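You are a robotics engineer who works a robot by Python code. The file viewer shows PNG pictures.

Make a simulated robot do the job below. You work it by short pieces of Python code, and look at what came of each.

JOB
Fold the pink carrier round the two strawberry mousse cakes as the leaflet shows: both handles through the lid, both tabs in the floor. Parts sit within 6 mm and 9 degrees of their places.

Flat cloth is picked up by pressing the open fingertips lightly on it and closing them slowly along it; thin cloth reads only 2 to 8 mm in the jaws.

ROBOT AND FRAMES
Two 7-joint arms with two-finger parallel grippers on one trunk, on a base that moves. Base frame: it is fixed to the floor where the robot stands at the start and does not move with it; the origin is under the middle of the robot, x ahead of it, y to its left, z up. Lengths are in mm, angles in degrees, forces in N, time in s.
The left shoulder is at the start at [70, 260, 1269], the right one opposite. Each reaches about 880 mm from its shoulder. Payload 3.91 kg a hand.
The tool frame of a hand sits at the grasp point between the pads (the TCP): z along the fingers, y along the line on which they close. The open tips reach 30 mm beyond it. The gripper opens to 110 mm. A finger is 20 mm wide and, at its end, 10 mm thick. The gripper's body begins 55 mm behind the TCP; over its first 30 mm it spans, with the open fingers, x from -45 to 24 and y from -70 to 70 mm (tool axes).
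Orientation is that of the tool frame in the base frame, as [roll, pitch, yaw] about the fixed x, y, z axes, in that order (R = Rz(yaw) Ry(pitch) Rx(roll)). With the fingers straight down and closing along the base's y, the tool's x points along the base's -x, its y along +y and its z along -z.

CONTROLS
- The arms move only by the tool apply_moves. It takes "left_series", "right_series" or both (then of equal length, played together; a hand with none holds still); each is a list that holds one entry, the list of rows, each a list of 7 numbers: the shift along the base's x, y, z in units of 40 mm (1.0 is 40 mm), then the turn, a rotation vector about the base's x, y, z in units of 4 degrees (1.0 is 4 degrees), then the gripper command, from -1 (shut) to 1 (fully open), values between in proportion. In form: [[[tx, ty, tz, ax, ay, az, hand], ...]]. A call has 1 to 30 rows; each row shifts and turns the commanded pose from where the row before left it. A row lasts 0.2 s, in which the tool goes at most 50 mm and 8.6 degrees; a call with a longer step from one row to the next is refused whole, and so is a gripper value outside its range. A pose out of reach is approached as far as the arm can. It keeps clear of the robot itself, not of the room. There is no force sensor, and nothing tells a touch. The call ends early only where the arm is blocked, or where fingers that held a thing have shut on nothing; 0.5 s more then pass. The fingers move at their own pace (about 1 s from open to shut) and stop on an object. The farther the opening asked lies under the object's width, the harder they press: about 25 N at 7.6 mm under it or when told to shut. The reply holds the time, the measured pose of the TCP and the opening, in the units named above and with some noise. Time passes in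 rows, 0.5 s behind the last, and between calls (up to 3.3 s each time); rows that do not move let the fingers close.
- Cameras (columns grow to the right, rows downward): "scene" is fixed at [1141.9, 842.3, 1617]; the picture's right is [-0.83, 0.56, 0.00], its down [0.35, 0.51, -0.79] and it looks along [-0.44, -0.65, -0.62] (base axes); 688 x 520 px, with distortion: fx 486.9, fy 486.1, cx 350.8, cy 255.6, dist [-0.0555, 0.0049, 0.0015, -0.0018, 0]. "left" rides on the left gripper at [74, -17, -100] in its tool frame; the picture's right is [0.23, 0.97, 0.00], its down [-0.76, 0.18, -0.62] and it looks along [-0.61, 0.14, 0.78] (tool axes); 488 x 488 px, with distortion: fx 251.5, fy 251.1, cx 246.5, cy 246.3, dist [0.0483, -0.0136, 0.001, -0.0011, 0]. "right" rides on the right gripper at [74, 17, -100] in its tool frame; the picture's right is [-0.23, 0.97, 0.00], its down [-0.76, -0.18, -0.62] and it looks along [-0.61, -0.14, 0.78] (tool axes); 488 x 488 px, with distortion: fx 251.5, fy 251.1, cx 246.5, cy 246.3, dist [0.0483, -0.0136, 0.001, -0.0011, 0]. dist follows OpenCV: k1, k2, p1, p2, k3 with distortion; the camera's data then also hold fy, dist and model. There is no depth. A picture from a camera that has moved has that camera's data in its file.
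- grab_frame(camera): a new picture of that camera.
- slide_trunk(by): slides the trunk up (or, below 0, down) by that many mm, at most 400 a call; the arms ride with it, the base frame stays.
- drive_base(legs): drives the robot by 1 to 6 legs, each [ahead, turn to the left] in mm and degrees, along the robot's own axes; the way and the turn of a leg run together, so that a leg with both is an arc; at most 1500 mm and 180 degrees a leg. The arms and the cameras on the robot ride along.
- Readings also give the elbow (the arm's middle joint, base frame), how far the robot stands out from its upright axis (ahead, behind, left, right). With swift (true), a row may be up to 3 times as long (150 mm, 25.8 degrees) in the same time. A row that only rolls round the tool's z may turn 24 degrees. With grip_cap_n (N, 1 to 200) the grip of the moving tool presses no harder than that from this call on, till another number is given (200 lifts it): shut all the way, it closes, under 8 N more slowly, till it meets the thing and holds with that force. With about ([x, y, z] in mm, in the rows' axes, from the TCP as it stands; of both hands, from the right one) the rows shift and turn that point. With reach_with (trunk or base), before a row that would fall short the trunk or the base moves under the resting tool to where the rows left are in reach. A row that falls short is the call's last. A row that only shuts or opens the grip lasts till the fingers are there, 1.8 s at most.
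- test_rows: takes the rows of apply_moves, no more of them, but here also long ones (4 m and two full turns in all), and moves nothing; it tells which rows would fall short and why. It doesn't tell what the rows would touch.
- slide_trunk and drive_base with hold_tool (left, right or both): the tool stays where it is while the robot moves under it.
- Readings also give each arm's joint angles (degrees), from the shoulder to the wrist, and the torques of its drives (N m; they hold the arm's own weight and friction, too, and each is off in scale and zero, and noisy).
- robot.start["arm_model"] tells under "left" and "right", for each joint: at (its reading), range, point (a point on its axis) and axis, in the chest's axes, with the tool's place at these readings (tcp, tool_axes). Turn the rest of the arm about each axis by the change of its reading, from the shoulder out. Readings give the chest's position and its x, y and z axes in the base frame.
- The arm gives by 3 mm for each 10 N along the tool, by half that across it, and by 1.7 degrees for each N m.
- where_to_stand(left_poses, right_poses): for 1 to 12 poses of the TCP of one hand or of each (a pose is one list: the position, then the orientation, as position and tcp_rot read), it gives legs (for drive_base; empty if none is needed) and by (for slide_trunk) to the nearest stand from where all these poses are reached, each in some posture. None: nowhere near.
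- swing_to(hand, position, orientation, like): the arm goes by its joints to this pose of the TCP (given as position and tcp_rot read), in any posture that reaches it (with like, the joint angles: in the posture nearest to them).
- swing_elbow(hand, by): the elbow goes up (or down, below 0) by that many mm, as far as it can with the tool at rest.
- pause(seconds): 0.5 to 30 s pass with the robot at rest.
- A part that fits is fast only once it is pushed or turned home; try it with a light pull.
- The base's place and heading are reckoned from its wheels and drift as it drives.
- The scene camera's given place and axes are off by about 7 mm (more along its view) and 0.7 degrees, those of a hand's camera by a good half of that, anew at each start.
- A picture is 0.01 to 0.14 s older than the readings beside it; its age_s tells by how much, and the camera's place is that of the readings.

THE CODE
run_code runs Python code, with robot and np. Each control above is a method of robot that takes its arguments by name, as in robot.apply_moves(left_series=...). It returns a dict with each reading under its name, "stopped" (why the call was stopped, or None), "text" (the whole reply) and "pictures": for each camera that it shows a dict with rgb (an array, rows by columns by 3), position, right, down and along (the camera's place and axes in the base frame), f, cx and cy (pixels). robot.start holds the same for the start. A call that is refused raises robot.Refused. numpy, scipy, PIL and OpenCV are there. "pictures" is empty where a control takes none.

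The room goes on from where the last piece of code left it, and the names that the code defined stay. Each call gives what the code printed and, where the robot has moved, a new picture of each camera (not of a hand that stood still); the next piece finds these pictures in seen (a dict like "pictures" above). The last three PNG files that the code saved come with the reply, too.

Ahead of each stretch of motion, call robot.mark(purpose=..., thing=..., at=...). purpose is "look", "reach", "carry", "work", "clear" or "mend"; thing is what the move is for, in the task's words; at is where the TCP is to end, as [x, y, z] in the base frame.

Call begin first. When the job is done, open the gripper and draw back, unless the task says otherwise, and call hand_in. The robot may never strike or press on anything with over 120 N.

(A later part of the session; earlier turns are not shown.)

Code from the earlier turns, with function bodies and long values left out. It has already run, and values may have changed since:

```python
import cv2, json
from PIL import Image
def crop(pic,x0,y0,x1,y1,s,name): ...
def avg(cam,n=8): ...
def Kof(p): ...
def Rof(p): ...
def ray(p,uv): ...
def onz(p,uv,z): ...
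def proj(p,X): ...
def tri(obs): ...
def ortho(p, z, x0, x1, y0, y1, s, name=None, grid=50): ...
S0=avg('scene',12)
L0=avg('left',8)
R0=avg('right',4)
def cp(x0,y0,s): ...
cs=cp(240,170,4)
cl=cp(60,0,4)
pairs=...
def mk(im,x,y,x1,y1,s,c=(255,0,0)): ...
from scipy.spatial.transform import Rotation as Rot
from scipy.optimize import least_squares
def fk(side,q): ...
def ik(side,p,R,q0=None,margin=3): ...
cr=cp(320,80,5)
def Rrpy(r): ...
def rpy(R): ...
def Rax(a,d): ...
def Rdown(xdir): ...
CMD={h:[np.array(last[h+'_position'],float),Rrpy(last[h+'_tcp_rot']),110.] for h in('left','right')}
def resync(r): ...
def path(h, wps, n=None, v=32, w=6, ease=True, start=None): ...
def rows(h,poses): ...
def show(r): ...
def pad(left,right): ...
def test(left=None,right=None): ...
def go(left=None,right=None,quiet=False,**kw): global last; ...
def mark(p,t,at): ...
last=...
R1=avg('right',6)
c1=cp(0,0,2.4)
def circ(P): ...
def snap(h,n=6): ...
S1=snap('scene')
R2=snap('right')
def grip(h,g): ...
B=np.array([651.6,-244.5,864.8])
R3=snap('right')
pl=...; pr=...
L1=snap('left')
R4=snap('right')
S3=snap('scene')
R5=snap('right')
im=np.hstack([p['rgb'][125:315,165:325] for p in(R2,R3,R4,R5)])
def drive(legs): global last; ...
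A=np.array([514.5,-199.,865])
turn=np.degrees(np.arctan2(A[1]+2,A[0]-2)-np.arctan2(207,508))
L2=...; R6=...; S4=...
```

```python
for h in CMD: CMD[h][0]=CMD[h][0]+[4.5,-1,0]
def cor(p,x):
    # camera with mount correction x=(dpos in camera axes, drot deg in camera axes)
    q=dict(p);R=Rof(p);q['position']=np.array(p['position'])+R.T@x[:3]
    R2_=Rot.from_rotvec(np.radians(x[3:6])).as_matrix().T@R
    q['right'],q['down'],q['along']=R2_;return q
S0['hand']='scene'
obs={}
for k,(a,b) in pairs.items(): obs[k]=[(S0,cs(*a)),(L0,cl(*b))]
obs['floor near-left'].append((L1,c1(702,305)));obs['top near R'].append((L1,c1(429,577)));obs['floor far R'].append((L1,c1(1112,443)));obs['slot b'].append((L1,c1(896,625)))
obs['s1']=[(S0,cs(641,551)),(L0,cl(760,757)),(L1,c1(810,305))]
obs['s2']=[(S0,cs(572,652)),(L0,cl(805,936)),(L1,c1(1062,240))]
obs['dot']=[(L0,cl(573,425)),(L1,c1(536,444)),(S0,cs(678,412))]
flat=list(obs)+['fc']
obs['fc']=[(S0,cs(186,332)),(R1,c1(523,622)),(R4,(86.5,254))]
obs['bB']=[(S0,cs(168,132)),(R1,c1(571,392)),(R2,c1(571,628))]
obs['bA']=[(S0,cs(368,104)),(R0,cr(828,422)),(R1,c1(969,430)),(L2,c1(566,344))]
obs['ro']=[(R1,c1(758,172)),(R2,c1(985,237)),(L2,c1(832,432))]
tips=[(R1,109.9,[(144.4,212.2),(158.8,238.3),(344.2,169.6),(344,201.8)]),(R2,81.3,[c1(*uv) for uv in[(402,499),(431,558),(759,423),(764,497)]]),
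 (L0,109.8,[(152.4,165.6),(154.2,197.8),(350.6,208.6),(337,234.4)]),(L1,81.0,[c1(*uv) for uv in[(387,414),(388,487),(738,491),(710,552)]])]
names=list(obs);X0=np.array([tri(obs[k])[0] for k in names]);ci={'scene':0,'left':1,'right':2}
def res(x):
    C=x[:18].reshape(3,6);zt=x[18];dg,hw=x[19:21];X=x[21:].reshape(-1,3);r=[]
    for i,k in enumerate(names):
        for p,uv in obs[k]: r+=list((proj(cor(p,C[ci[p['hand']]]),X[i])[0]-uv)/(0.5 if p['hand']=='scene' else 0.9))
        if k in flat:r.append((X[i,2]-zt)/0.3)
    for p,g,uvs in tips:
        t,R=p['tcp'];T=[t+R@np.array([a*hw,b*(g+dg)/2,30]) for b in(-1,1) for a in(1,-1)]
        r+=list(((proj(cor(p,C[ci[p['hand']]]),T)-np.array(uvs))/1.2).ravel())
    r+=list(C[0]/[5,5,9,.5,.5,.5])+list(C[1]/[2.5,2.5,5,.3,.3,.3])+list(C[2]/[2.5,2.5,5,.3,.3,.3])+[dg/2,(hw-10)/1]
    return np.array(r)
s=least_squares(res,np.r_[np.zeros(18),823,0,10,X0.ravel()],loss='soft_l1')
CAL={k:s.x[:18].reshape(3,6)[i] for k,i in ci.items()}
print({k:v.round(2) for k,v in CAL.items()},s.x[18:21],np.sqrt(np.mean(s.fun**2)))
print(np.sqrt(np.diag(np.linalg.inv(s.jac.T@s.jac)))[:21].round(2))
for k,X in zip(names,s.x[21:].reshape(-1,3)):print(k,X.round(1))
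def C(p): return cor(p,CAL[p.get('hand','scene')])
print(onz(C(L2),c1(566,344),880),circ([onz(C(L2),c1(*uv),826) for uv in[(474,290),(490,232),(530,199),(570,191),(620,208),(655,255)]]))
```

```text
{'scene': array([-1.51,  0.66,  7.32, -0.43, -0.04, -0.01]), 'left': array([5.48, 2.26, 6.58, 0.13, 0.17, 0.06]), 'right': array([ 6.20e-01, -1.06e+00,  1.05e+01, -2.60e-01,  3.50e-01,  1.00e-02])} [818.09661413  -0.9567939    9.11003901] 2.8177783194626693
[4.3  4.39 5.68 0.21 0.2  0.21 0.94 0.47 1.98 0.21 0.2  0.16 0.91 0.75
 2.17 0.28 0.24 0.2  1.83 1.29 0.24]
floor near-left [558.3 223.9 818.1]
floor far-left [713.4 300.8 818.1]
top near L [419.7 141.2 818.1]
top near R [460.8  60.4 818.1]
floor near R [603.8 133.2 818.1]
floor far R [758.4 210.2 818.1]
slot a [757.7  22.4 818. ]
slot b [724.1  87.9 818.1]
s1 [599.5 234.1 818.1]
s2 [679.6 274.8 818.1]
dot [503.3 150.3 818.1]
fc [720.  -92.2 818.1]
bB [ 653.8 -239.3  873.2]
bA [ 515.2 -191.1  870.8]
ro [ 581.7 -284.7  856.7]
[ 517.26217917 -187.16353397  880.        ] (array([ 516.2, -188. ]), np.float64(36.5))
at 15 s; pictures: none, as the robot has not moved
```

```python
def report(x):
    Cc=x[:18].reshape(3,6);X=x[21:].reshape(-1,3)
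    for i,k in enumerate(names): print(k,X[i].round(1),[(p['hand'][0],(proj(cor(p,Cc[ci[p['hand']]]),X[i])[0]-uv).round(1).tolist()) for p,uv in obs[k]])
    print(res(x)[-52:-20].round(1))
report(s.x)
obs['ro']=obs['ro'][:2]
s=least_squares(res,np.r_[np.zeros(18),823,0,10,X0.ravel()],loss='soft_l1')
CAL={k:s.x[:18].reshape(3,6)[i] for k,i in ci.items()}
print({k:v.round(2) for k,v in CAL.items()},s.x[18:21],np.sqrt(np.mean(s.fun**2)));report(s.x)
def overlay(p,segs,box,sc,name,col=(0,255,0)):
    x0,y0,x1,y1=box
    im=cv2.resize(np.ascontiguousarray(p['rgb'][y0:y1,x0:x1]),None,fx=sc,fy=sc,interpolation=cv2.INTER_CUBIC)
    for sg in segs:
        sg=np.array(sg,float); sg=np.vstack([np.linspace(a,b,6) for a,b in zip(sg,sg[1:])])
        uv=proj(p,sg); ok=uv[:,0]>-5e3; uv=(uv[ok]-[x0,y0]+.5)*sc-.5
        if len(uv)>1: cv2.polylines(im,[(uv*16).astype(np.int32)],False,col,1,cv2.LINE_AA,4)
    if name: Image.fromarray(im).save(name)
    return im
def fingers(t,R,g):
    out=[]
    for b in(-1,1):
        out.append([t+R@np.array(v) for v in[(10,b*g/2,-30),(10,b*g/2,30),(-10,b*g/2,30),(-10,b*g/2,-30)]])
    return out
overlay(C(S4),fingers(*S4['hands']['left']),(290,110,370,190),10,'s.png')
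overlay(C(S1),fingers(*S1['hands']['left']),(395,140,480,225),10,'o1.png')
overlay(C(S1),fingers(*S1['hands']['right']),(235,115,320,200),10,'o2.png');
```

```text
floor near-left [558.3 223.9 818.1] [('s', [0.3, -0.0]), ('l', [0.2, -0.5]), ('l', [0.7, 0.4])]
floor far-left [713.4 300.8 818.1] [('s', [0.0, -0.2]), ('l', [0.2, 0.6])]
top near L [419.7 141.2 818.1] [('s', [-0.1, 0.3]), ('l', [-0.0, -0.2])]
top near R [460.8  60.4 818.1] [('s', [0.3, -0.8]), ('l', [-0.2, 0.1]), ('l', [0.6, -0.2])]
floor near R [603.8 133.2 818.1] [('s', [-0.1, 0.1]), ('l', [0.1, -0.3])]
floor far R [758.4 210.2 818.1] [('s', [0.1, 0.3]), ('l', [-0.5, 0.1]), ('l', [-0.1, 0.0])]
slot a [757.7  22.4 818. ] [('s', [0.0, -0.5]), ('l', [0.4, 0.5])]
slot b [724.1  87.9 818.1] [('s', [-0.1, 0.3]), ('l', [-0.3, -0.0]), ('l', [-0.3, -0.2])]
s1 [599.5 234.1 818.1] [('s', [-0.2, -0.1]), ('l', [-0.3, -0.7]), ('l', [0.2, -0.4])]
s2 [679.6 274.8 818.1] [('s', [-0.3, 0.0]), ('l', [0.1, -0.1]), ('l', [-0.2, -0.2])]
dot [503.3 150.3 818.1] [('l', [0.1, -0.2]), ('l', [0.2, -0.2]), ('s', [-0.1, -0.1])]
fc [720.  -92.2 818.1] [('s', [0.3, 0.1]), ('r', [0.5, 1.0]), ('r', [-1.7, -0.6])]
bB [ 653.8 -239.3  873.2] [('s', [-0.5, -0.1]), ('r', [-0.4, 0.5]), ('r', [0.4, -0.2])]
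bA [ 515.2 -191.1  870.8] [('s', [0.2, 0.6]), ('r', [1.4, -1.0]), ('r', [-0.5, 0.2]), ('l', [0.8, 2.3])]
ro [ 581.7 -284.7  856.7] [('r', [2.0, 1.5]), ('r', [-0.5, -0.3]), ('l', [0.1, 12.0])]
[ -2.8   0.4  -2.4   0.   -0.8   0.4  -1.1   0.2   2.   -0.9   2.5   0.5
   1.6  -0.7   1.2  -0.6 -15.8   0.1 -15.9  -0.1 -14.3   0.1 -13.9  -0.2
   2.    0.    1.    0.2   1.1  -0.5   1.3  -0.1]
{'scene': array([-1.09,  0.74,  3.46, -0.38, -0.06, -0.01]), 'left': array([ 5.3 ,  2.17,  4.77, -0.01,  0.25,  0.03]), 'right': array([ 0.99, -0.68,  7.18, -0.29,  0.17, -0.02])} [8.19367615e+02 4.76940000e-01 9.27083718e+00] 2.6003795709426027
floor near-left [558.2 224.3 819.3] [('s', [0.3, -0.0]), ('l', [0.3, -0.4]), ('l', [0.6, 0.5])]
floor far-left [713.8 301.5 819.3] [('s', [0.0, -0.2]), ('l', [0.2, 0.7])]
top near L [419.4 141.3 819.4] [('s', [-0.2, 0.3]), ('l', [0.0, -0.2])]
top near R [460.7  60.4 819.3] [('s', [0.3, -0.8]), ('l', [-0.2, 0.1]), ('l', [0.4, -0.3])]
floor near R [603.8 133.3 819.4] [('s', [-0.1, 0.1]), ('l', [0.1, -0.2])]
floor far R [758.9 210.8 819.4] [('s', [0.1, 0.3]), ('l', [-0.5, 0.1]), ('l', [-0.1, 0.1])]
slot a [758.2  22.5 819.3] [('s', [0.0, -0.5]), ('l', [0.3, 0.6])]
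slot b [724.6  88.1 819.4] [('s', [-0.1, 0.4]), ('l', [-0.2, 0.1]), ('l', [-0.5, -0.2])]
s1 [599.5 234.7 819.4] [('s', [-0.2, -0.1]), ('l', [-0.2, -0.6]), ('l', [0.2, -0.3])]
s2 [679.8 275.5 819.4] [('s', [-0.2, 0.0]), ('l', [0.2, -0.1]), ('l', [-0.1, -0.1])]
dot [503.2 150.5 819.4] [('l', [0.2, -0.1]), ('l', [0.0, -0.1]), ('s', [-0.1, -0.1])]
fc [721.  -92.8 819.4] [('s', [0.1, 0.1]), ('r', [0.5, 0.8]), ('r', [-0.6, -0.7])]
bB [ 653.7 -240.2  875.1] [('s', [-0.4, -0.2]), ('r', [-0.1, 1.0]), ('r', [0.2, -0.4])]
bA [ 514.7 -191.8  872.1] [('s', [0.4, 0.6]), ('r', [1.0, -0.7]), ('r', [-0.6, 0.3]), ('l', [0.7, 4.2])]
ro [ 584.5 -288.   865.9] [('r', [-0.1, 0.6]), ('r', [0.1, -0.2])]
[ -1.6   0.4  -1.4  -0.2  -1.5   0.8  -1.7   0.3   2.6  -0.8   3.    0.4
   1.4  -0.4   1.   -0.6 -15.8   0.  -15.9  -0.  -14.1   0.2 -13.9  -0.1
   1.8  -0.1   0.7   0.2   1.5  -0.4   1.6   0. ]
at 15 s; pictures: s.png, o1.png, o2.png
```

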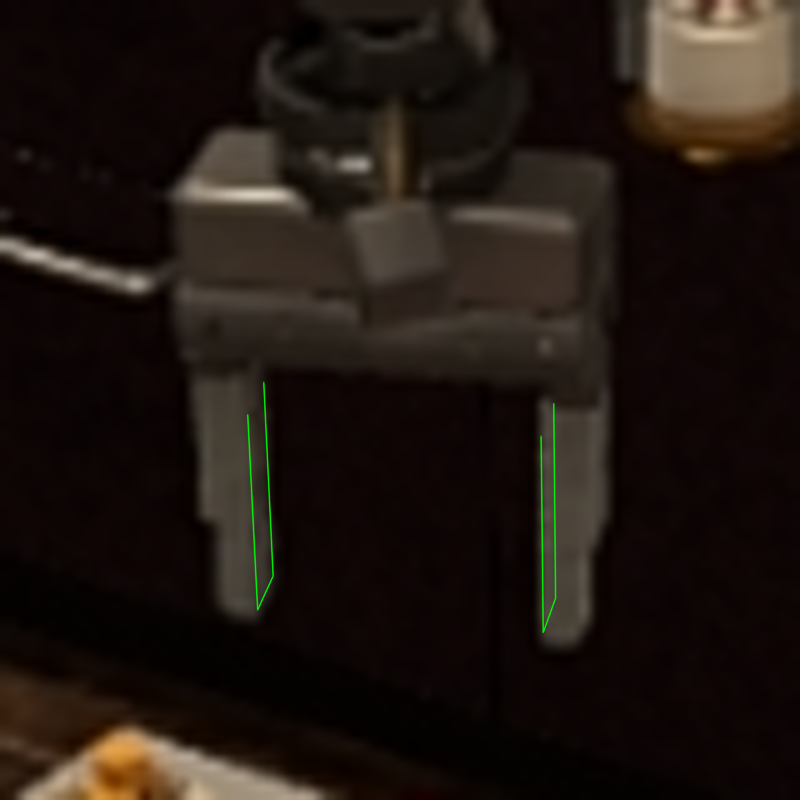

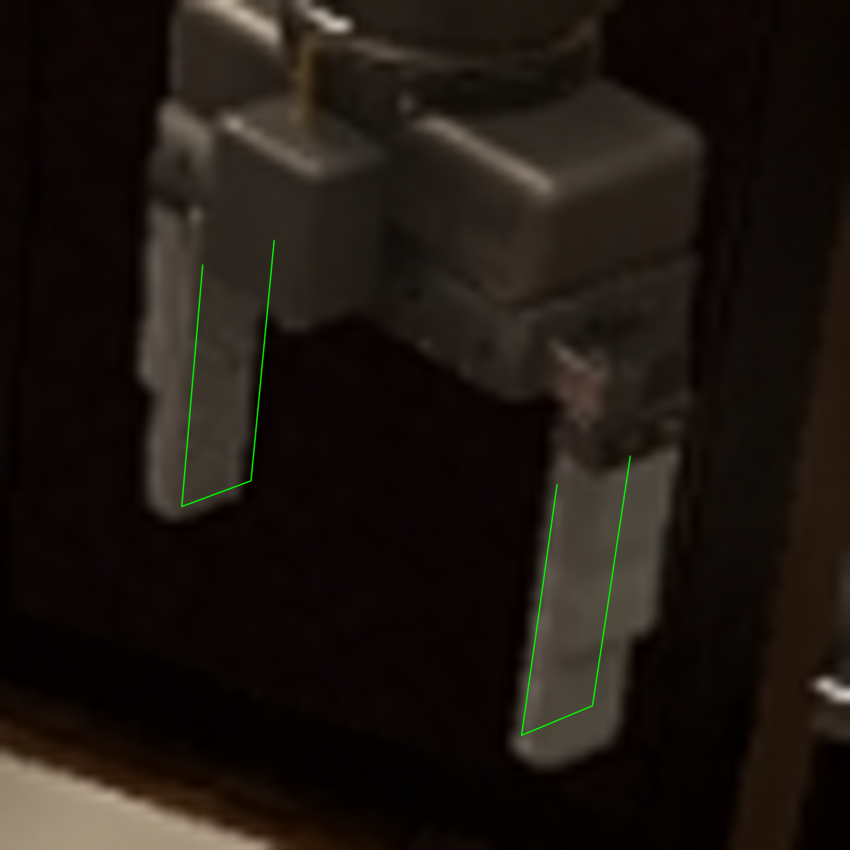

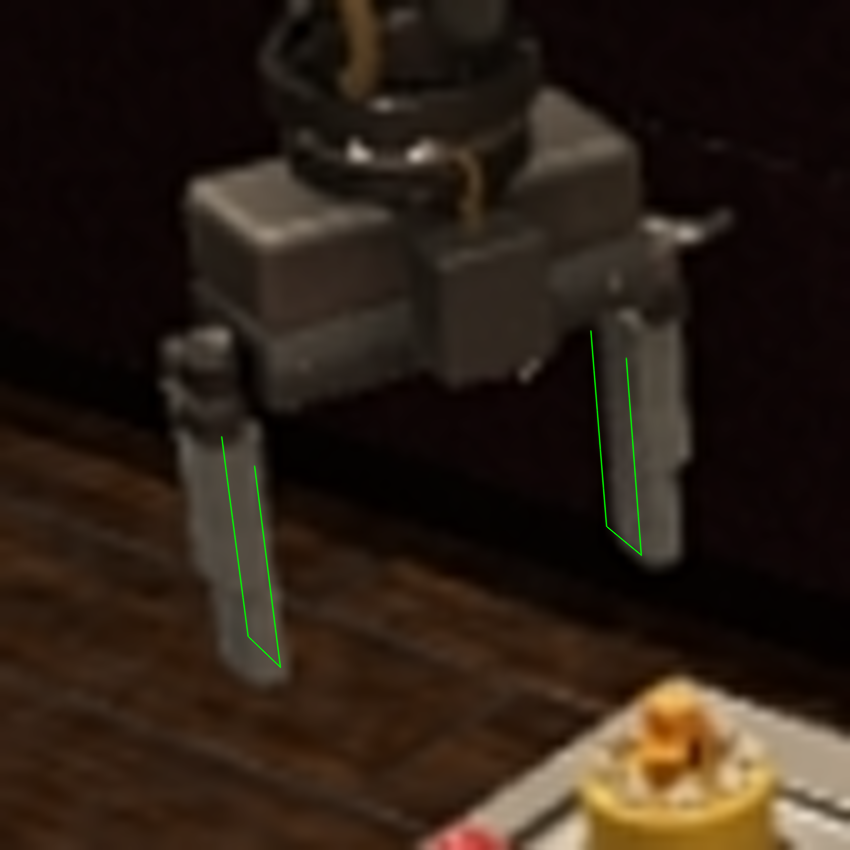

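```python
tips[2]=(L0,109.8,[(132.4,165.6),(134.2,197.8),(330.6,208.6),(317,234.4)])
def tp(S,h,a,b):
    t,R,g=S['hands'][h];return t+R@np.array([a*10,b*g/2,30])
stips=[]
for S,h,c,uvs in[(S4,'left',cp(290,110,10),[(256,616),(541,641)]),(S1,'left',cp(395,140,10),[(178,518),(243,490),(513,752)]),(S1,'right',cp(235,115,10),[(287,678),(642,563)])]:
    for uv in uvs:
        uv=np.array(c(*uv));cand=[tp(S,h,a,b) for a in(-1,1) for b in(-1,1)]
        stips.append((cand[np.argmin(np.linalg.norm(proj(C(S0),cand)-uv,axis=1))],uv))
obs['bA']=obs['bA'][:3]
def res2(x): return np.r_[res(x),np.concatenate([(proj(cor(S0,x[:6]),X)[0]-uv)/0.8 for X,uv in stips])]
s=least_squares(res2,np.r_[np.zeros(18),823,0,10,X0.ravel()],loss='soft_l1')
CAL={k:s.x[:18].reshape(3,6)[i] for k,i in ci.items()}
print({k:v.round(2) for k,v in CAL.items()},s.x[18:21],np.sqrt(np.mean(s.fun**2)));report(s.x);print(s.fun[-14:].round(1))
print(np.sqrt(np.diag(np.linalg.inv(s.jac.T@s.jac)))[:21].round(2))
PTS=dict(zip(names,s.x[21:].reshape(-1,3)))
print(onz(C(L2),c1(566,344),876),circ([onz(C(L2),c1(*uv),824) for uv in[(474,290),(490,232),(530,199),(570,191),(620,208),(655,255)]]))
```

```text
{'scene': array([-0.06, -0.44, -2.44, -0.35, -0.12,  0.03]), 'left': array([ 6.82,  1.9 ,  2.06, -0.28,  0.13, -0.08]), 'right': array([ 1.31, -0.66,  4.88, -0.41,  0.06,  0.1 ])} [821.52172063   1.54642635   9.45744805] 0.6366685706525573
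floor near-left [558.5 225.1 821.5] [('s', [0.2, 0.0]), ('l', [0.4, -0.1]), ('l', [0.2, 0.6])]
floor far-left [714.3 302.4 821.5] [('s', [0.0, -0.3]), ('l', [0.3, 0.7])]
top near L [419.2 141.7 821.6] [('s', [-0.2, 0.3]), ('l', [0.0, -0.2])]
top near R [460.8  60.7 821.5] [('s', [0.3, -0.7]), ('l', [-0.3, 0.4]), ('l', [0.1, -0.4])]
floor near R [604.  133.7 821.5] [('s', [-0.1, 0.1]), ('l', [0.1, -0.2])]
floor far R [759.5 211.6 821.5] [('s', [0.2, 0.4]), ('l', [-0.3, -0.0]), ('l', [-0.0, 0.3])]
slot a [759.1  22.3 821.5] [('s', [-0.0, -0.4]), ('l', [0.4, 0.4])]
slot b [725.5  88.5 821.6] [('s', [-0.1, 0.5]), ('l', [-0.1, 0.1]), ('l', [-0.7, -0.1])]
s1 [599.9 235.5 821.5] [('s', [-0.2, -0.0]), ('l', [-0.1, -0.3]), ('l', [0.0, -0.3])]
s2 [680.1 276.3 821.5] [('s', [-0.2, -0.0]), ('l', [0.2, -0.1]), ('l', [-0.1, -0.1])]
dot [503.3 151.  821.5] [('l', [0.2, 0.2]), ('l', [-0.4, -0.1]), ('s', [-0.2, -0.0])]
fc [721.3 -93.9 821.5] [('s', [0.1, 0.1]), ('r', [0.4, 0.8]), ('r', [-0.6, -0.5])]
bB [ 653.3 -241.5  877.2] [('s', [-0.2, -0.2]), ('r', [-0.1, 0.6]), ('r', [0.1, -0.3])]
bA [ 515.2 -194.   876.1] [('s', [-0.0, 0.1]), ('r', [0.4, 0.2]), ('r', [0.0, -0.3])]
ro [ 584.  -289.   867.7] [('r', [-0.1, 0.2]), ('r', [0.0, -0.1])]
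[-1.1  0.4 -0.9 -0.1 -2.2  0.7 -2.3  0.3  2.6 -0.7  3.2  0.5  1.1 -0.6
  0.7 -0.6 -0.1  0.1 -0.   0.   0.4  0.2  0.8 -0.1  0.4 -0.1 -0.5  0.2
 -0.3 -0.4 -0.1  0. ]
[ 0.4  0.5  0.3  0.2 -0.1 -0.1  0.4  0.1  0.3 -0.9 -0.3 -0.1  0.2  0.3]
[3.66 3.74 3.48 0.18 0.17 0.15 0.58 0.49 1.33 0.17 0.17 0.15 0.71 0.61
 1.37 0.2  0.16 0.18 1.24 0.91 0.22]
[ 517.5342993  -188.09105027  876.        ] (array([ 516.7, -188.5]), np.float64(37.3))
at 15 s; pictures: none, as the robot has not moved
```

```python
A=np.array([517,-188.5,864.])
CMD['left'][0]=np.array([513.2,-199.6,984.6])
mark('reach','strawberry mousse cake',A)
pl=path('left',[(A+[0,0,75],None,82),(A+[0,0,20],None,76),(A,None,70)],v=22)
go(left=pl,grip_cap_n=2.5)
L3=snap('left')
go(left=grip('left',0)*4,grip_cap_n=2.5)
L4=snap('left')
im=np.hstack([p['rgb'][115:315,145:335] for p in(L3,L4)]);crop(im,0,0,380,200,4,'l.png')
```

```text
t 16.7 stopped: None
left [517.5, -187.2, 863.8] [179.9, -0.2, 46.7] gap 70.9 err [ 0.5  1.3 -0.2] q [91.7, 24.1, -125.1, 97.6, -55.8, -2.9, 72.1] tq [21.04, -0.07, 9.18, 1.67, -0.13, -0.32, 0.07]
right [221.6, -467.3, 985.7] [179.9, -0.1, -133.0] gap 50.3 err [ 0.9 -1.   0.7] q [101.4, 26.3, -112.3, 111.7, -70.4, 3.3, 83.9] tq [24.57, 0.58, 7.87, -0.18, -0.11, 0.04, -0.01]
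t 19.6 stopped: None
left [517.2, -187.4, 863.9] [179.9, -0.2, 46.7] gap 50.8 err [ 0.2  1.1 -0.1] q [91.7, 24.1, -125.0, 97.6, -55.9, -3.0, 72.1] tq [20.19, -0.02, 8.87, 1.14, -0.16, -0.16, 0.03]
right [221.7, -467.4, 985.6] [179.9, 0.0, -133.1] gap 50.3 err [ 1.  -1.1  0.6] q [101.4, 26.3, -112.3, 111.7, -70.4, 3.3, 83.9] tq [24.45, 0.18, 8.0, 0.14, -0.08, -0.04, -0.07]
at 20 s; pictures: scene, left, l.png
```

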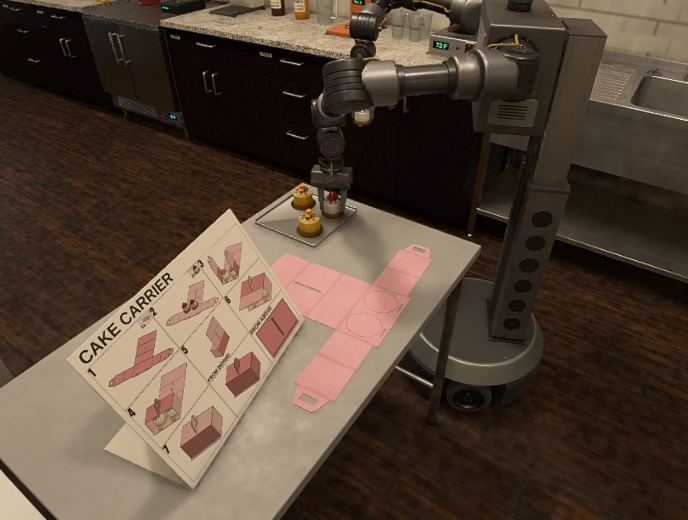

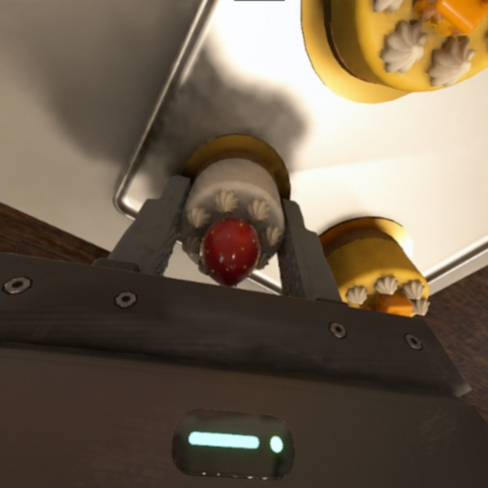

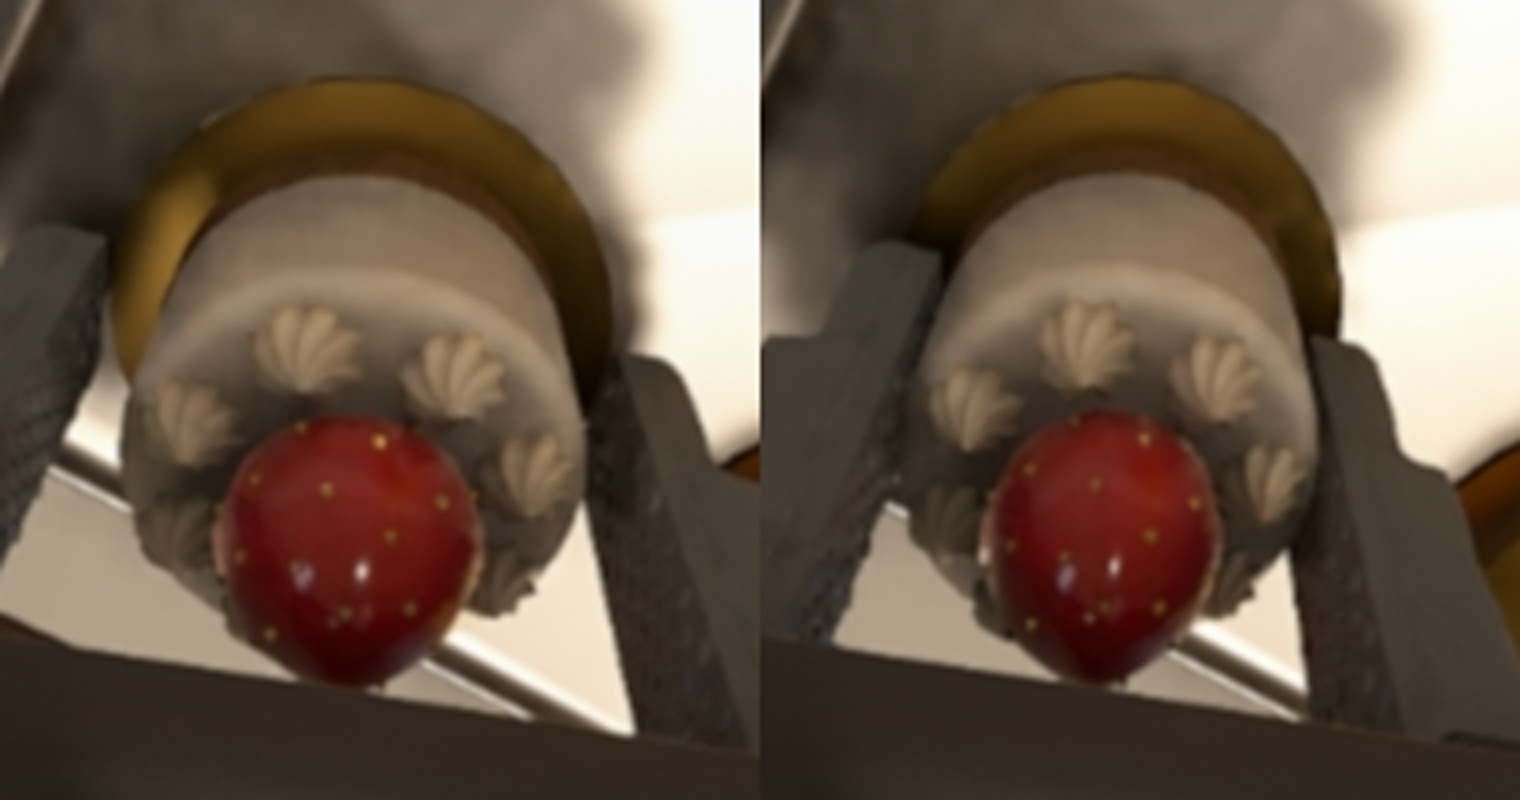

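```python
mark('carry','strawberry mousse cake',[470,-185,965])
go(left=path('left',[(A+[0,0,50],),([470,-185,965],)],v=22))
L5=snap('left');S5=snap('scene');crop(S5,300,130,400,250,8,'s.png')
print(onz(C(S0),(433,423),0))
```

```text
time_s: 21.4
left_position: [480.4, -184.7, 958.1]
left_tcp_rot: [179.8, -0.1, 46.8]
left_finger_gap: 39.3
left_joint angles: [102.7, 24.9, -120.2, 111.8, -62.9, 1.6, 84.2]
left_joint torques: [19.08, -1.36, 9.15, 1.23, -0.1, -0.22, 0.08]
left_elbow: [576.8, 1.8, 1331.5]
right_position: [221.7, -467.4, 985.6]
right_tcp_rot: [179.9, 0.0, -133.1]
right_finger_gap: 50.3
right_joint angles: [101.7, 26.4, -112.2, 111.8, -70.6, 3.6, 84.0]
right_joint torques: [23.73, 0.24, 7.37, -0.36, -0.02, -0.07, -0.03]
right_elbow: [31.3, -577.5, 1328.5]
left joints allow a turn about the tool's z of: [260.0, -90.0]
trunk travel left (down, up): [-778.0, 162.0]
robot x, y, heading: [-1.7, -0.5, -43.4]
stands out: [536.0, 284.0, 470.0, 475.0]
chest position: [-0.3, 0.1, 1268.7]
chest axes: [[0.7301, -0.6833, -0.0004], [0.6833, 0.7301, 0.0001], [0.0002, -0.0003, 1.0]]
stopped in row 7 (left hand): the held thing left the tool; the commanded pose is now the measured one
t 21.4 stopped: stopped in row 7 (left hand): the held thing left the tool; the commanded pose is now the measured one
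left [480.4, -184.7, 958.1] [179.8, -0.1, 46.8] gap 39.3 err [10.4  0.3 -6.9] q [102.7, 24.9, -120.2, 111.8, -62.9, 1.6, 84.2] tq [19.08, -1.36, 9.15, 1.23, -0.1, -0.22, 0.08]
right [221.7, -467.4, 985.6] [179.9, 0.0, -133.1] gap 50.3 err [ 1.  -1.1  0.6] q [101.7, 26.4, -112.2, 111.8, -70.6, 3.6, 84.0] tq [23.73, 0.24, 7.37, -0.36, -0.02, -0.07, -0.03]
[318.57436106 163.66123811   0.        ]
at 22 s; pictures: scene, left, s.png
```

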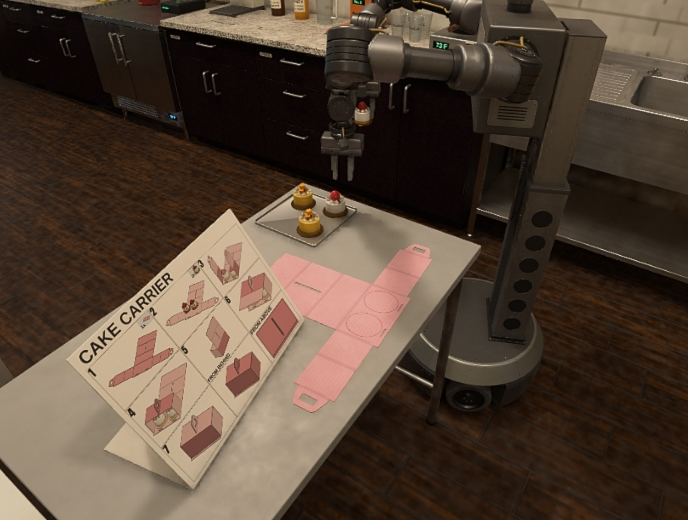

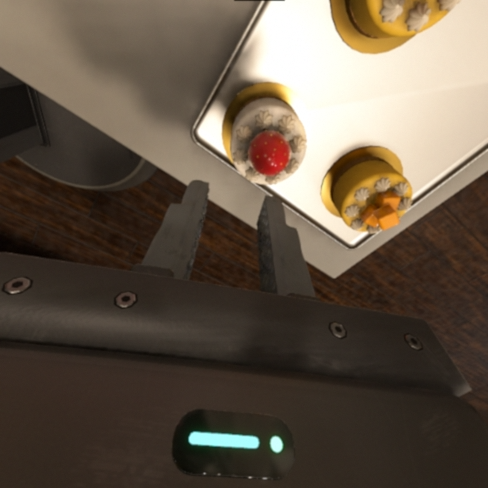

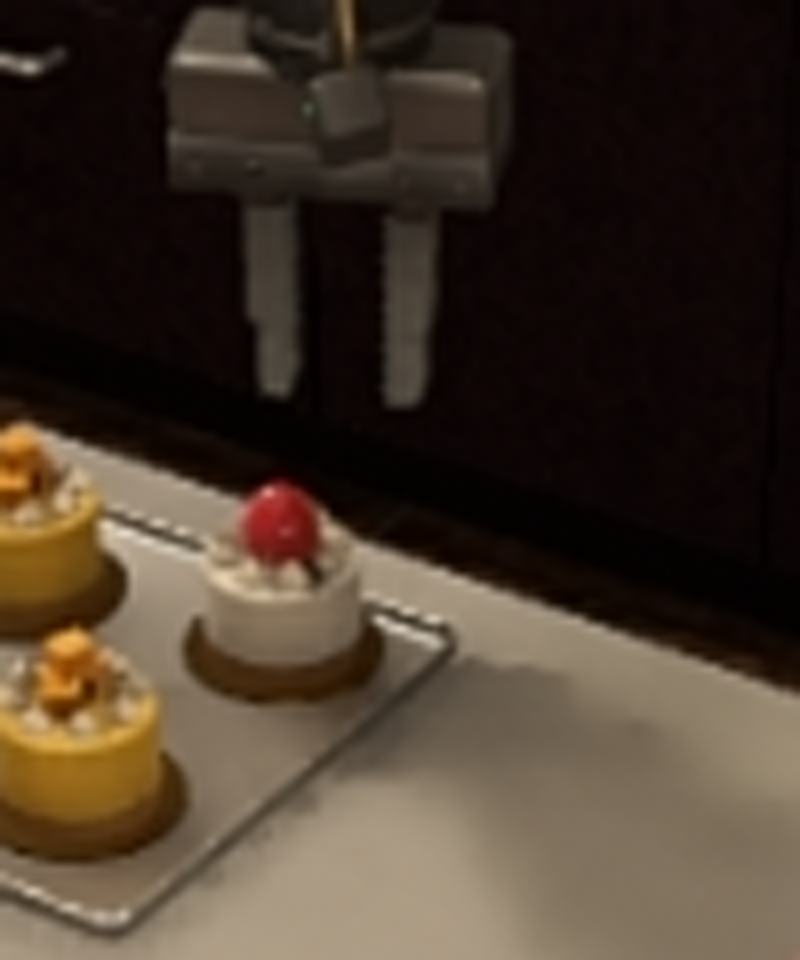

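```python
def red(p,box):
    x0,y0,x1,y1=box;a=p['rgb'][y0:y1,x0:x1].astype(float)
    m=((a[...,0]>2.3*a[...,1])&(a[...,0]>45)).astype(np.uint8)
    n,lab,st,ce=cv2.connectedComponentsWithStats(m);k=1+np.argmax(st[1:,4])
    M=cv2.moments(cv2.convexHull(np.argwhere(lab==k)[:,::-1].astype(np.int32)));return (x0+M['m10']/M['m00'],y0+M['m01']/M['m00'])
for p in(L2,L3,L4,L5): print(onz(C(p),red(p,(180,100,320,300)),877).round(1),p['tcp'][0])
for p in(S0,S5): print(onz(C(p),red(p,(322,185,345,210)),877).round(1))
for p in(R2,R3,R4,R6): print((onz(C(p),red(p,(200,200,320,300)),p['tcp'][0][2]+12.3)-p['tcp'][0])@p['tcp'][1])
ortho(C(L5),824,440,680,-340,-100,4,'o1.png');
```

```text
[ 517.3 -188.5  877. ] [ 513.5 -199.5  984.2]
[ 518.6 -187.7  877. ] [ 517.5 -187.2  863.8]
[ 518.1 -186.9  877. ] [ 517.2 -187.4  863.9]
[ 509.2 -186.3  877. ] [ 480.4 -184.7  958.1]
[ 514.1 -195.1  877. ]
[ 505.3 -190.4  877. ]
[ -3.10527161  -4.37018289 -12.32305104]
[ -1.24123106  -1.30711652 -12.30670776]
[ -0.5432619   -3.10399334 -12.30096691]
[ -0.06289268  -0.84426011 -12.30029447]
at 22 s; pictures: o1.png
```

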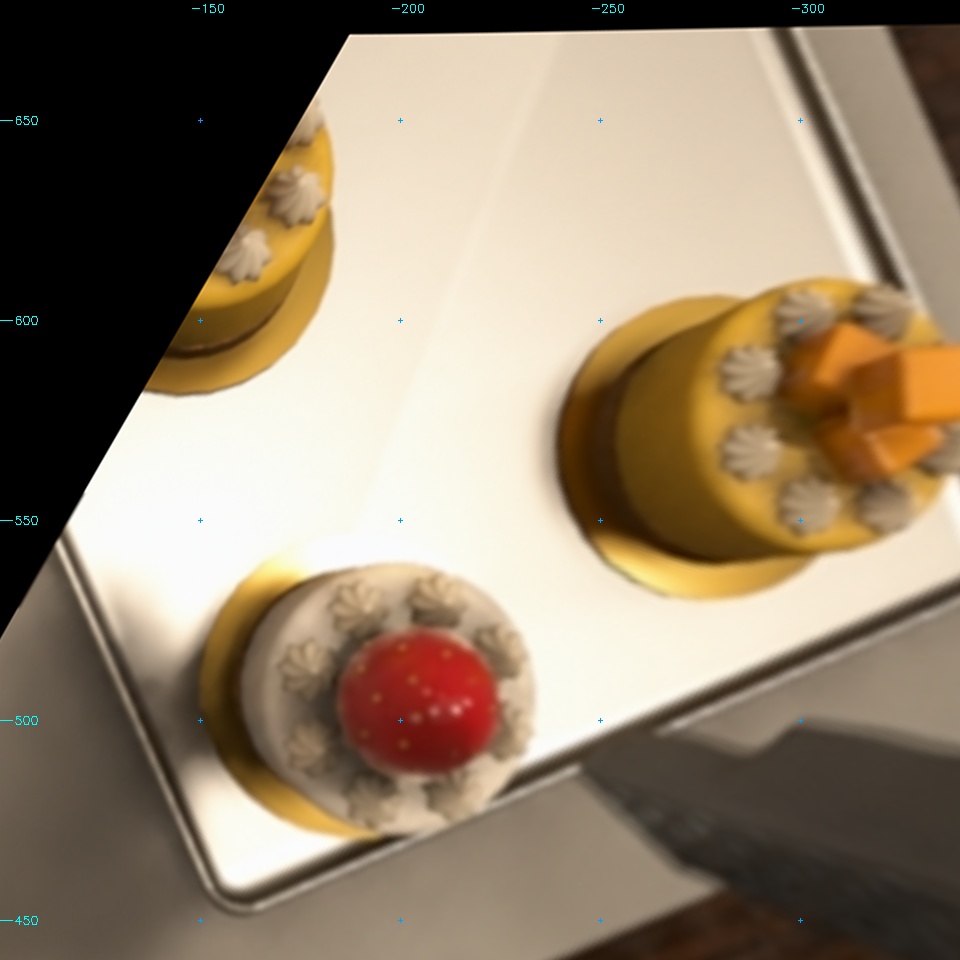

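```python
CMD['left']=[np.array(last['left_position'],float),Rrpy(last['left_tcp_rot']),39.3]
A=np.array([508.8,-186.3,863.5])
mark('mend','strawberry mousse cake',A)
pl=path('left',[(A+[0,0,78],Rdown(46.7),80),(A+[0,0,25],None,78),(A,None,70)],v=16)
for p in pl[:4]:p[2]=80
go(pl+[[A,pl[-1][1],0]],grip('right',0),grip_cap_n=5)
L6=snap('left')
if last['left_finger_gap']>51: go(left=grip('left',0))
go(left=path('left',[(A+[0,0,14],)],n=4))
L7=snap('left');S5=snap('scene');crop(S5,300,150,400,250,8,'s.png')
im=np.hstack([p['rgb'][115:315,145:335] for p in(L6,L7)]);crop(im,0,0,380,200,4,'l.png')
```

```text
t 25.2 stopped: None
left [508.0, -186.1, 863.5] [180.0, -0.2, 46.7] gap 55.8 err [-0.8  0.2  0. ] q [91.3, 23.9, -124.4, 98.7, -56.4, -3.8, 73.2] tq [21.27, -0.99, 9.35, 1.4, -0.18, -0.19, 0.04]
right [220.4, -466.7, 983.8] [179.9, 0.0, -133.1] gap 48.1 err [-0.3 -0.4 -1.2] q [101.3, 26.3, -112.4, 111.6, -70.4, 3.3, 83.8] tq [24.69, -0.07, 7.62, -0.2, -0.09, 0.03, -0.05]
t 26.0 stopped: None
left [507.5, -186.1, 863.3] [180.0, -0.2, 46.7] gap 52.6 err [-1.3  0.2 -0.2] q [91.2, 23.9, -124.4, 98.8, -56.4, -3.9, 73.3] tq [19.77, -0.23, 8.99, 2.0, -0.16, -0.15, 0.09]
right [220.3, -466.6, 983.9] [179.9, -0.2, -133.0] gap 48.1 err [-0.4 -0.3 -1.1] q [101.3, 26.3, -112.4, 111.6, -70.4, 3.3, 83.8] tq [24.45, 0.21, 7.51, -0.15, 0.03, -0.02, -0.06]
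t 27.3 stopped: None
left [510.0, -186.6, 878.0] [-179.9, 0.2, 46.8] gap 50.3 err [ 1.2 -0.3  0.5] q [92.8, 24.8, -123.6, 100.3, -57.5, -3.0, 73.7] tq [20.07, -0.89, 8.9, 1.4, -0.12, -0.21, 0.07]
right [220.4, -466.4, 984.0] [179.9, -0.1, -133.1] gap 48.1 err [-0.3 -0.1 -1. ] q [101.3, 26.3, -112.4, 111.6, -70.4, 3.3, 83.8] tq [24.4, 0.19, 7.59, -0.44, -0.08, -0.02, -0.02]
at 27 s; pictures: scene, left, s.png, l.png
```

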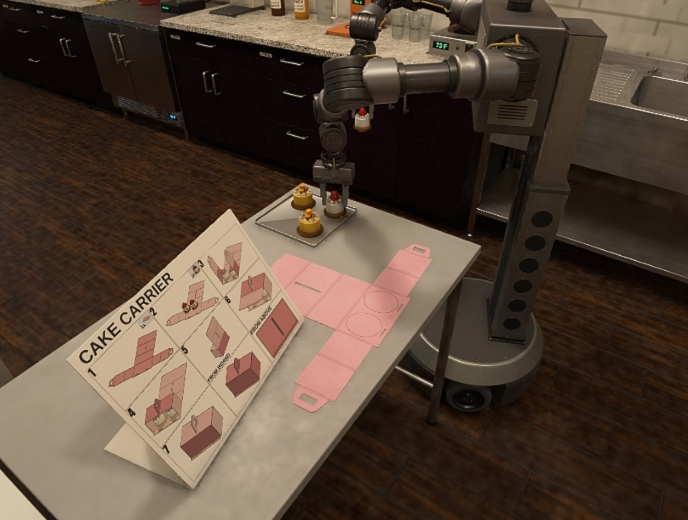

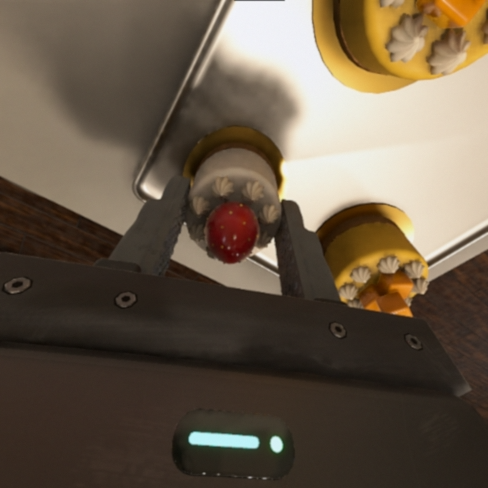

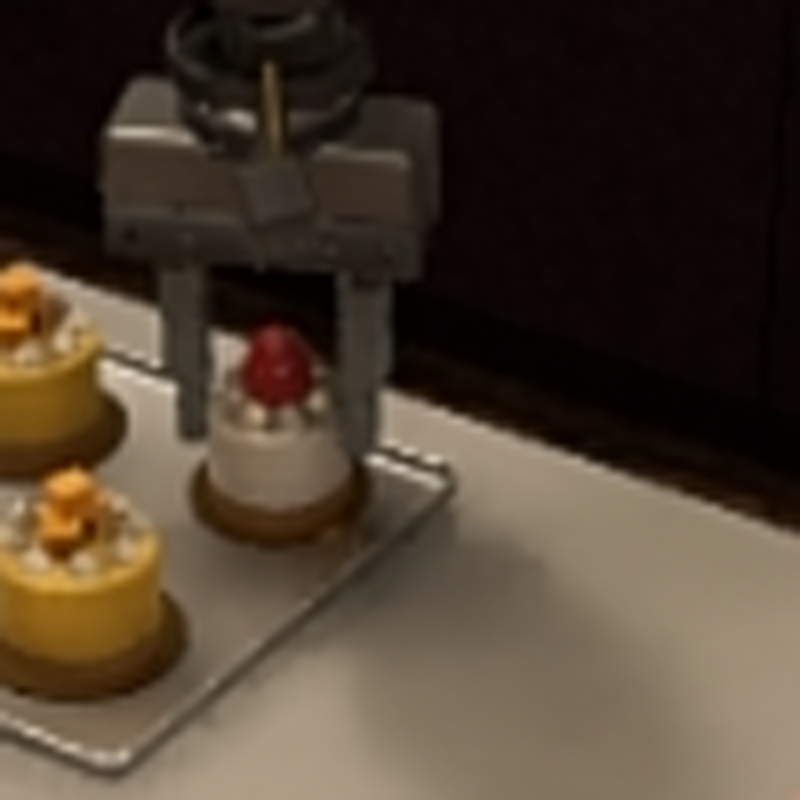

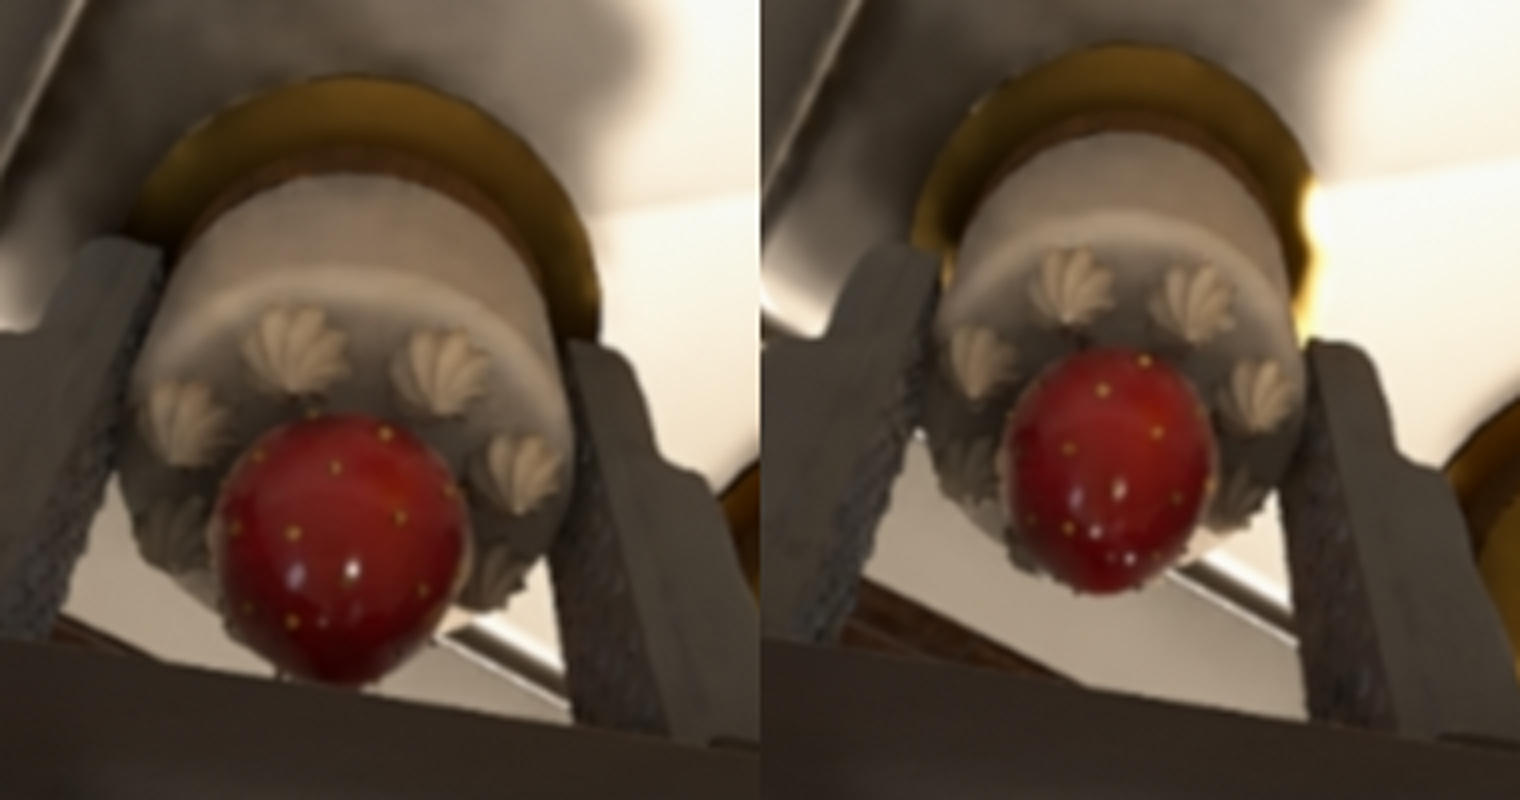

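```python
print(tri([(C(L7),red(L7,(180,100,320,300))),(C(S5),red(S5,(322,185,345,210)))]))
mark('mend','strawberry mousse cake',A)
RL=CMD['left'][1]
pl=[[A+[0,0,z],RL,g] for z,g in[(12,0),(11,0),(11,64),(8,64),(3,64),(0,64),(0,0)]]
go(left=pl+[pl[-1]]*3,grip_cap_n=5)
go(left=grip('left',0)*3,grip_cap_n=5)
L6=snap('left')
```

```text
(array([ 514.29226582, -181.25202537,  884.2435184 ]), [0.08727322805761396, 0.08727322805772066])
t 31.2 stopped: None
left [509.5, -186.4, 864.3] [-179.9, 0.0, 46.8] gap 51.7 err [ 0.7 -0.1  0.8] q [91.0, 24.3, -123.8, 98.7, -56.8, -3.8, 72.8] tq [20.1, -0.84, 8.86, 1.3, -0.24, -0.18, 0.02]
right [220.3, -466.6, 983.9] [179.9, -0.1, -133.1] gap 48.1 err [-0.4 -0.3 -1.1] q [101.3, 26.3, -112.4, 111.6, -70.4, 3.3, 83.8] tq [24.44, 0.34, 7.66, -0.78, -0.07, -0.06, -0.11]
t 31.9 stopped: None
left [509.6, -186.4, 864.1] [-179.9, 0.0, 46.8] gap 50.7 err [ 0.8 -0.1  0.6] q [90.9, 24.3, -123.8, 98.6, -56.8, -3.7, 72.8] tq [20.36, -0.8, 9.15, 1.4, -0.12, -0.31, 0.05]
right [220.3, -466.6, 984.0] [179.9, -0.1, -133.1] gap 48.1 err [-0.4 -0.3 -1. ] q [101.3, 26.3, -112.4, 111.6, -70.4, 3.3, 83.8] tq [24.21, 0.0, 7.75, -0.54, -0.04, 0.0, -0.11]
at 32 s; pictures: scene, left
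```

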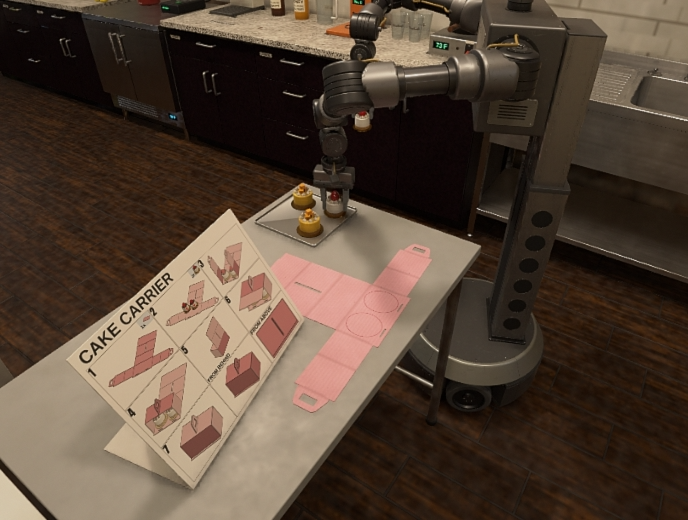

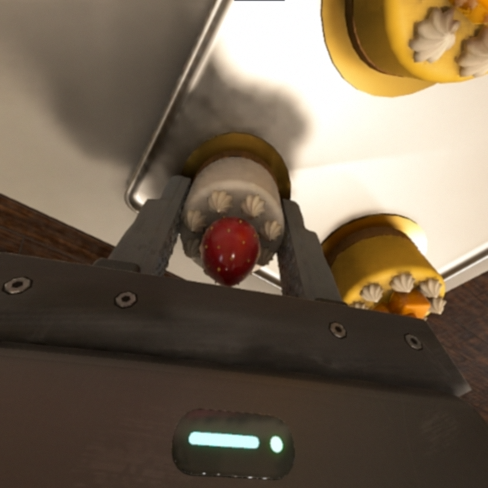

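```python
last=robot.pause(seconds=1.5);show(last)
L6=snap('left')
mark('carry','strawberry mousse cake',A+[0,0,16])
go(left=path('left',[(A+[0,0,16],)],n=5))
L7=snap('left');R7=snap('right')
im=np.hstack([p['rgb'][115:315,145:335] for p in(L6,L7,R6,R7)]);crop(im,0,0,760,200,2.5,'l.png')
```

```text
t 33.4 stopped: None
left [509.0, -186.4, 863.6] [-179.8, 0.0, 46.8] gap 49.4 err [ 0.2 -0.1  0.1] q [91.0, 24.3, -123.8, 98.6, -56.9, -3.6, 72.8] tq [20.04, -0.85, 9.08, 1.25, -0.14, -0.25, -0.01]
right [220.3, -466.6, 983.9] [179.9, -0.1, -133.1] gap 48.1 err [-0.4 -0.3 -1.1] q [101.3, 26.3, -112.4, 111.6, -70.4, 3.3, 83.8] tq [24.23, -0.38, 7.63, -0.64, -0.06, -0.02, -0.08]
t 34.9 stopped: None
left [508.7, -186.1, 878.8] [-179.8, 0.0, 46.8] gap 48.4 err [-0.1  0.2 -0.7] q [92.7, 24.8, -123.0, 100.2, -58.2, -2.8, 73.7] tq [20.48, -0.37, 9.21, 1.24, -0.15, -0.33, 0.03]
right [220.3, -466.6, 983.9] [179.9, -0.1, -133.1] gap 48.1 err [-0.4 -0.3 -1.1] q [101.3, 26.3, -112.4, 111.6, -70.4, 3.3, 83.8] tq [24.91, 0.06, 7.66, -0.32, -0.09, -0.07, -0.12]
at 35 s; pictures: scene, left, l.png
```

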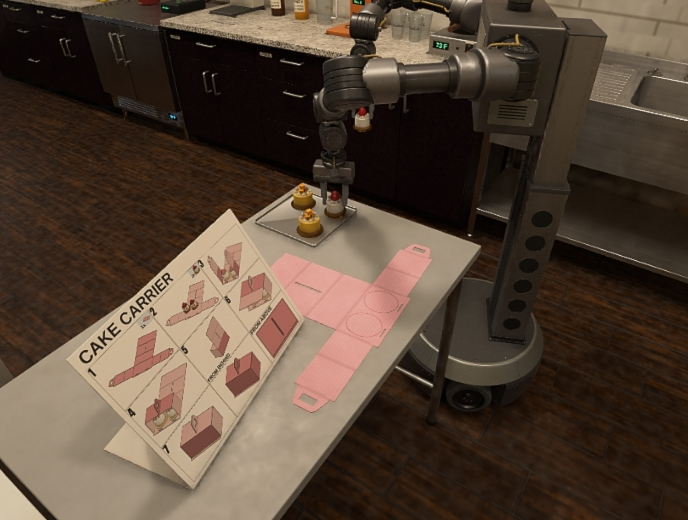

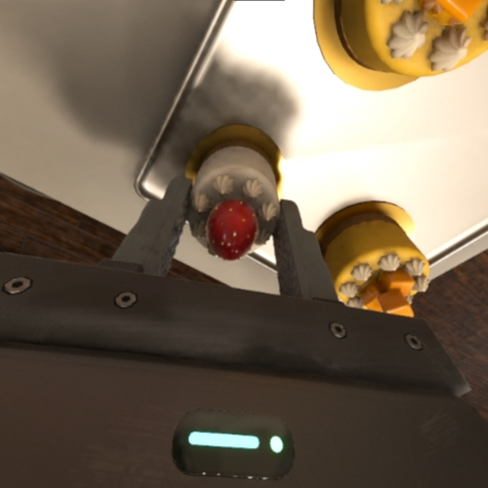

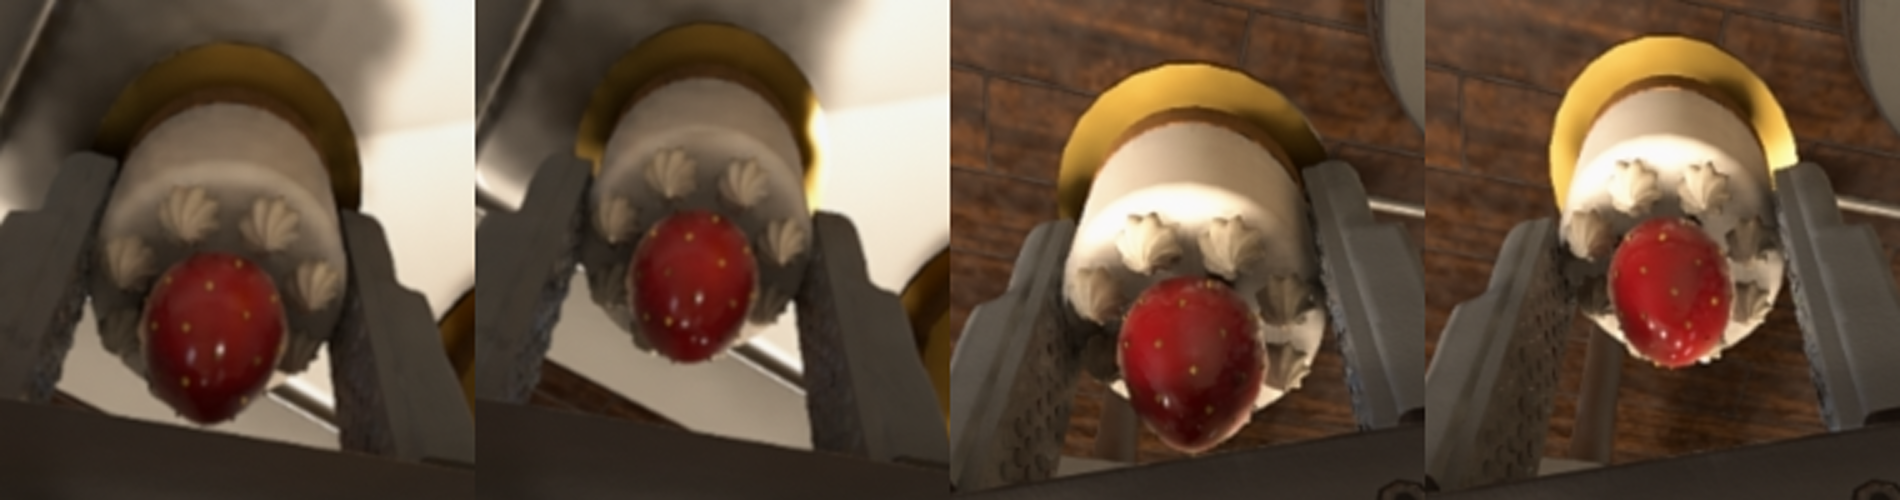

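```python
S6=snap('scene',10)
for p in(S4,S5,S6): print('right cake',np.round(red(p,(352,98,374,135)),2),'left cake',np.round(red(p,(322,180,345,210)),2),onz(C(p),red(p,(322,180,345,210)),877).round(1))
for p in(L6,L7): print(onz(C(p),red(p,(180,100,320,300)),877).round(1),p['tcp'][0])
im=np.hstack([p['rgb'][85:230,305:380] for p in(S4,S5,S6)]);crop((255*(im/255.)**.7).astype(np.uint8),0,0,225,145,7,'s.png')
print(last['text'])
```

```text
right cake [361.59 106.11] left cake [331.63 195.32] [ 514.7 -194.5  877. ]
right cake [361.82 111.09] left cake [334.1  195.14] [ 508.2 -191.4  877. ]
right cake [361.96 111.25] left cake [334.48 195.42] [ 508.1 -189.4  877. ]
[ 511.1 -184.7  877. ] [ 509.  -186.4  863.6]
[ 510.7 -185.6  877. ] [ 508.7 -186.1  878.8]
time_s: 34.9
left_position: [508.7, -186.1, 878.8]
left_tcp_rot: [-179.8, 0.0, 46.8]
left_finger_gap: 48.4
left_joint angles: [92.7, 24.8, -123.0, 100.2, -58.2, -2.8, 73.7]
left_joint torques: [20.48, -0.37, 9.21, 1.24, -0.15, -0.33, 0.03]
left_elbow: [583.5, -2.9, 1270.5]
right_position: [220.3, -466.6, 983.9]
right_tcp_rot: [179.9, -0.1, -133.1]
right_finger_gap: 48.1
right_joint angles: [101.3, 26.3, -112.4, 111.6, -70.4, 3.3, 83.8]
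right_joint torques: [24.91, 0.06, 7.66, -0.32, -0.09, -0.07, -0.12]
right_elbow: [30.7, -579.1, 1328.5]
left joints allow a turn about the tool's z of: [250.0, -100.0]
trunk travel left (down, up): [-778.0, 162.0]
robot x, y, heading: [-1.7, -0.5, -43.4]
stands out: [556.0, 284.0, 473.0, 475.0]
chest position: [-0.2, -0.9, 1271.1]
chest axes: [[0.7301, -0.6833, -0.0003], [0.6833, 0.7301, 0.0], [0.0002, -0.0002, 1.0]]
at 35 s; pictures: s.png
```

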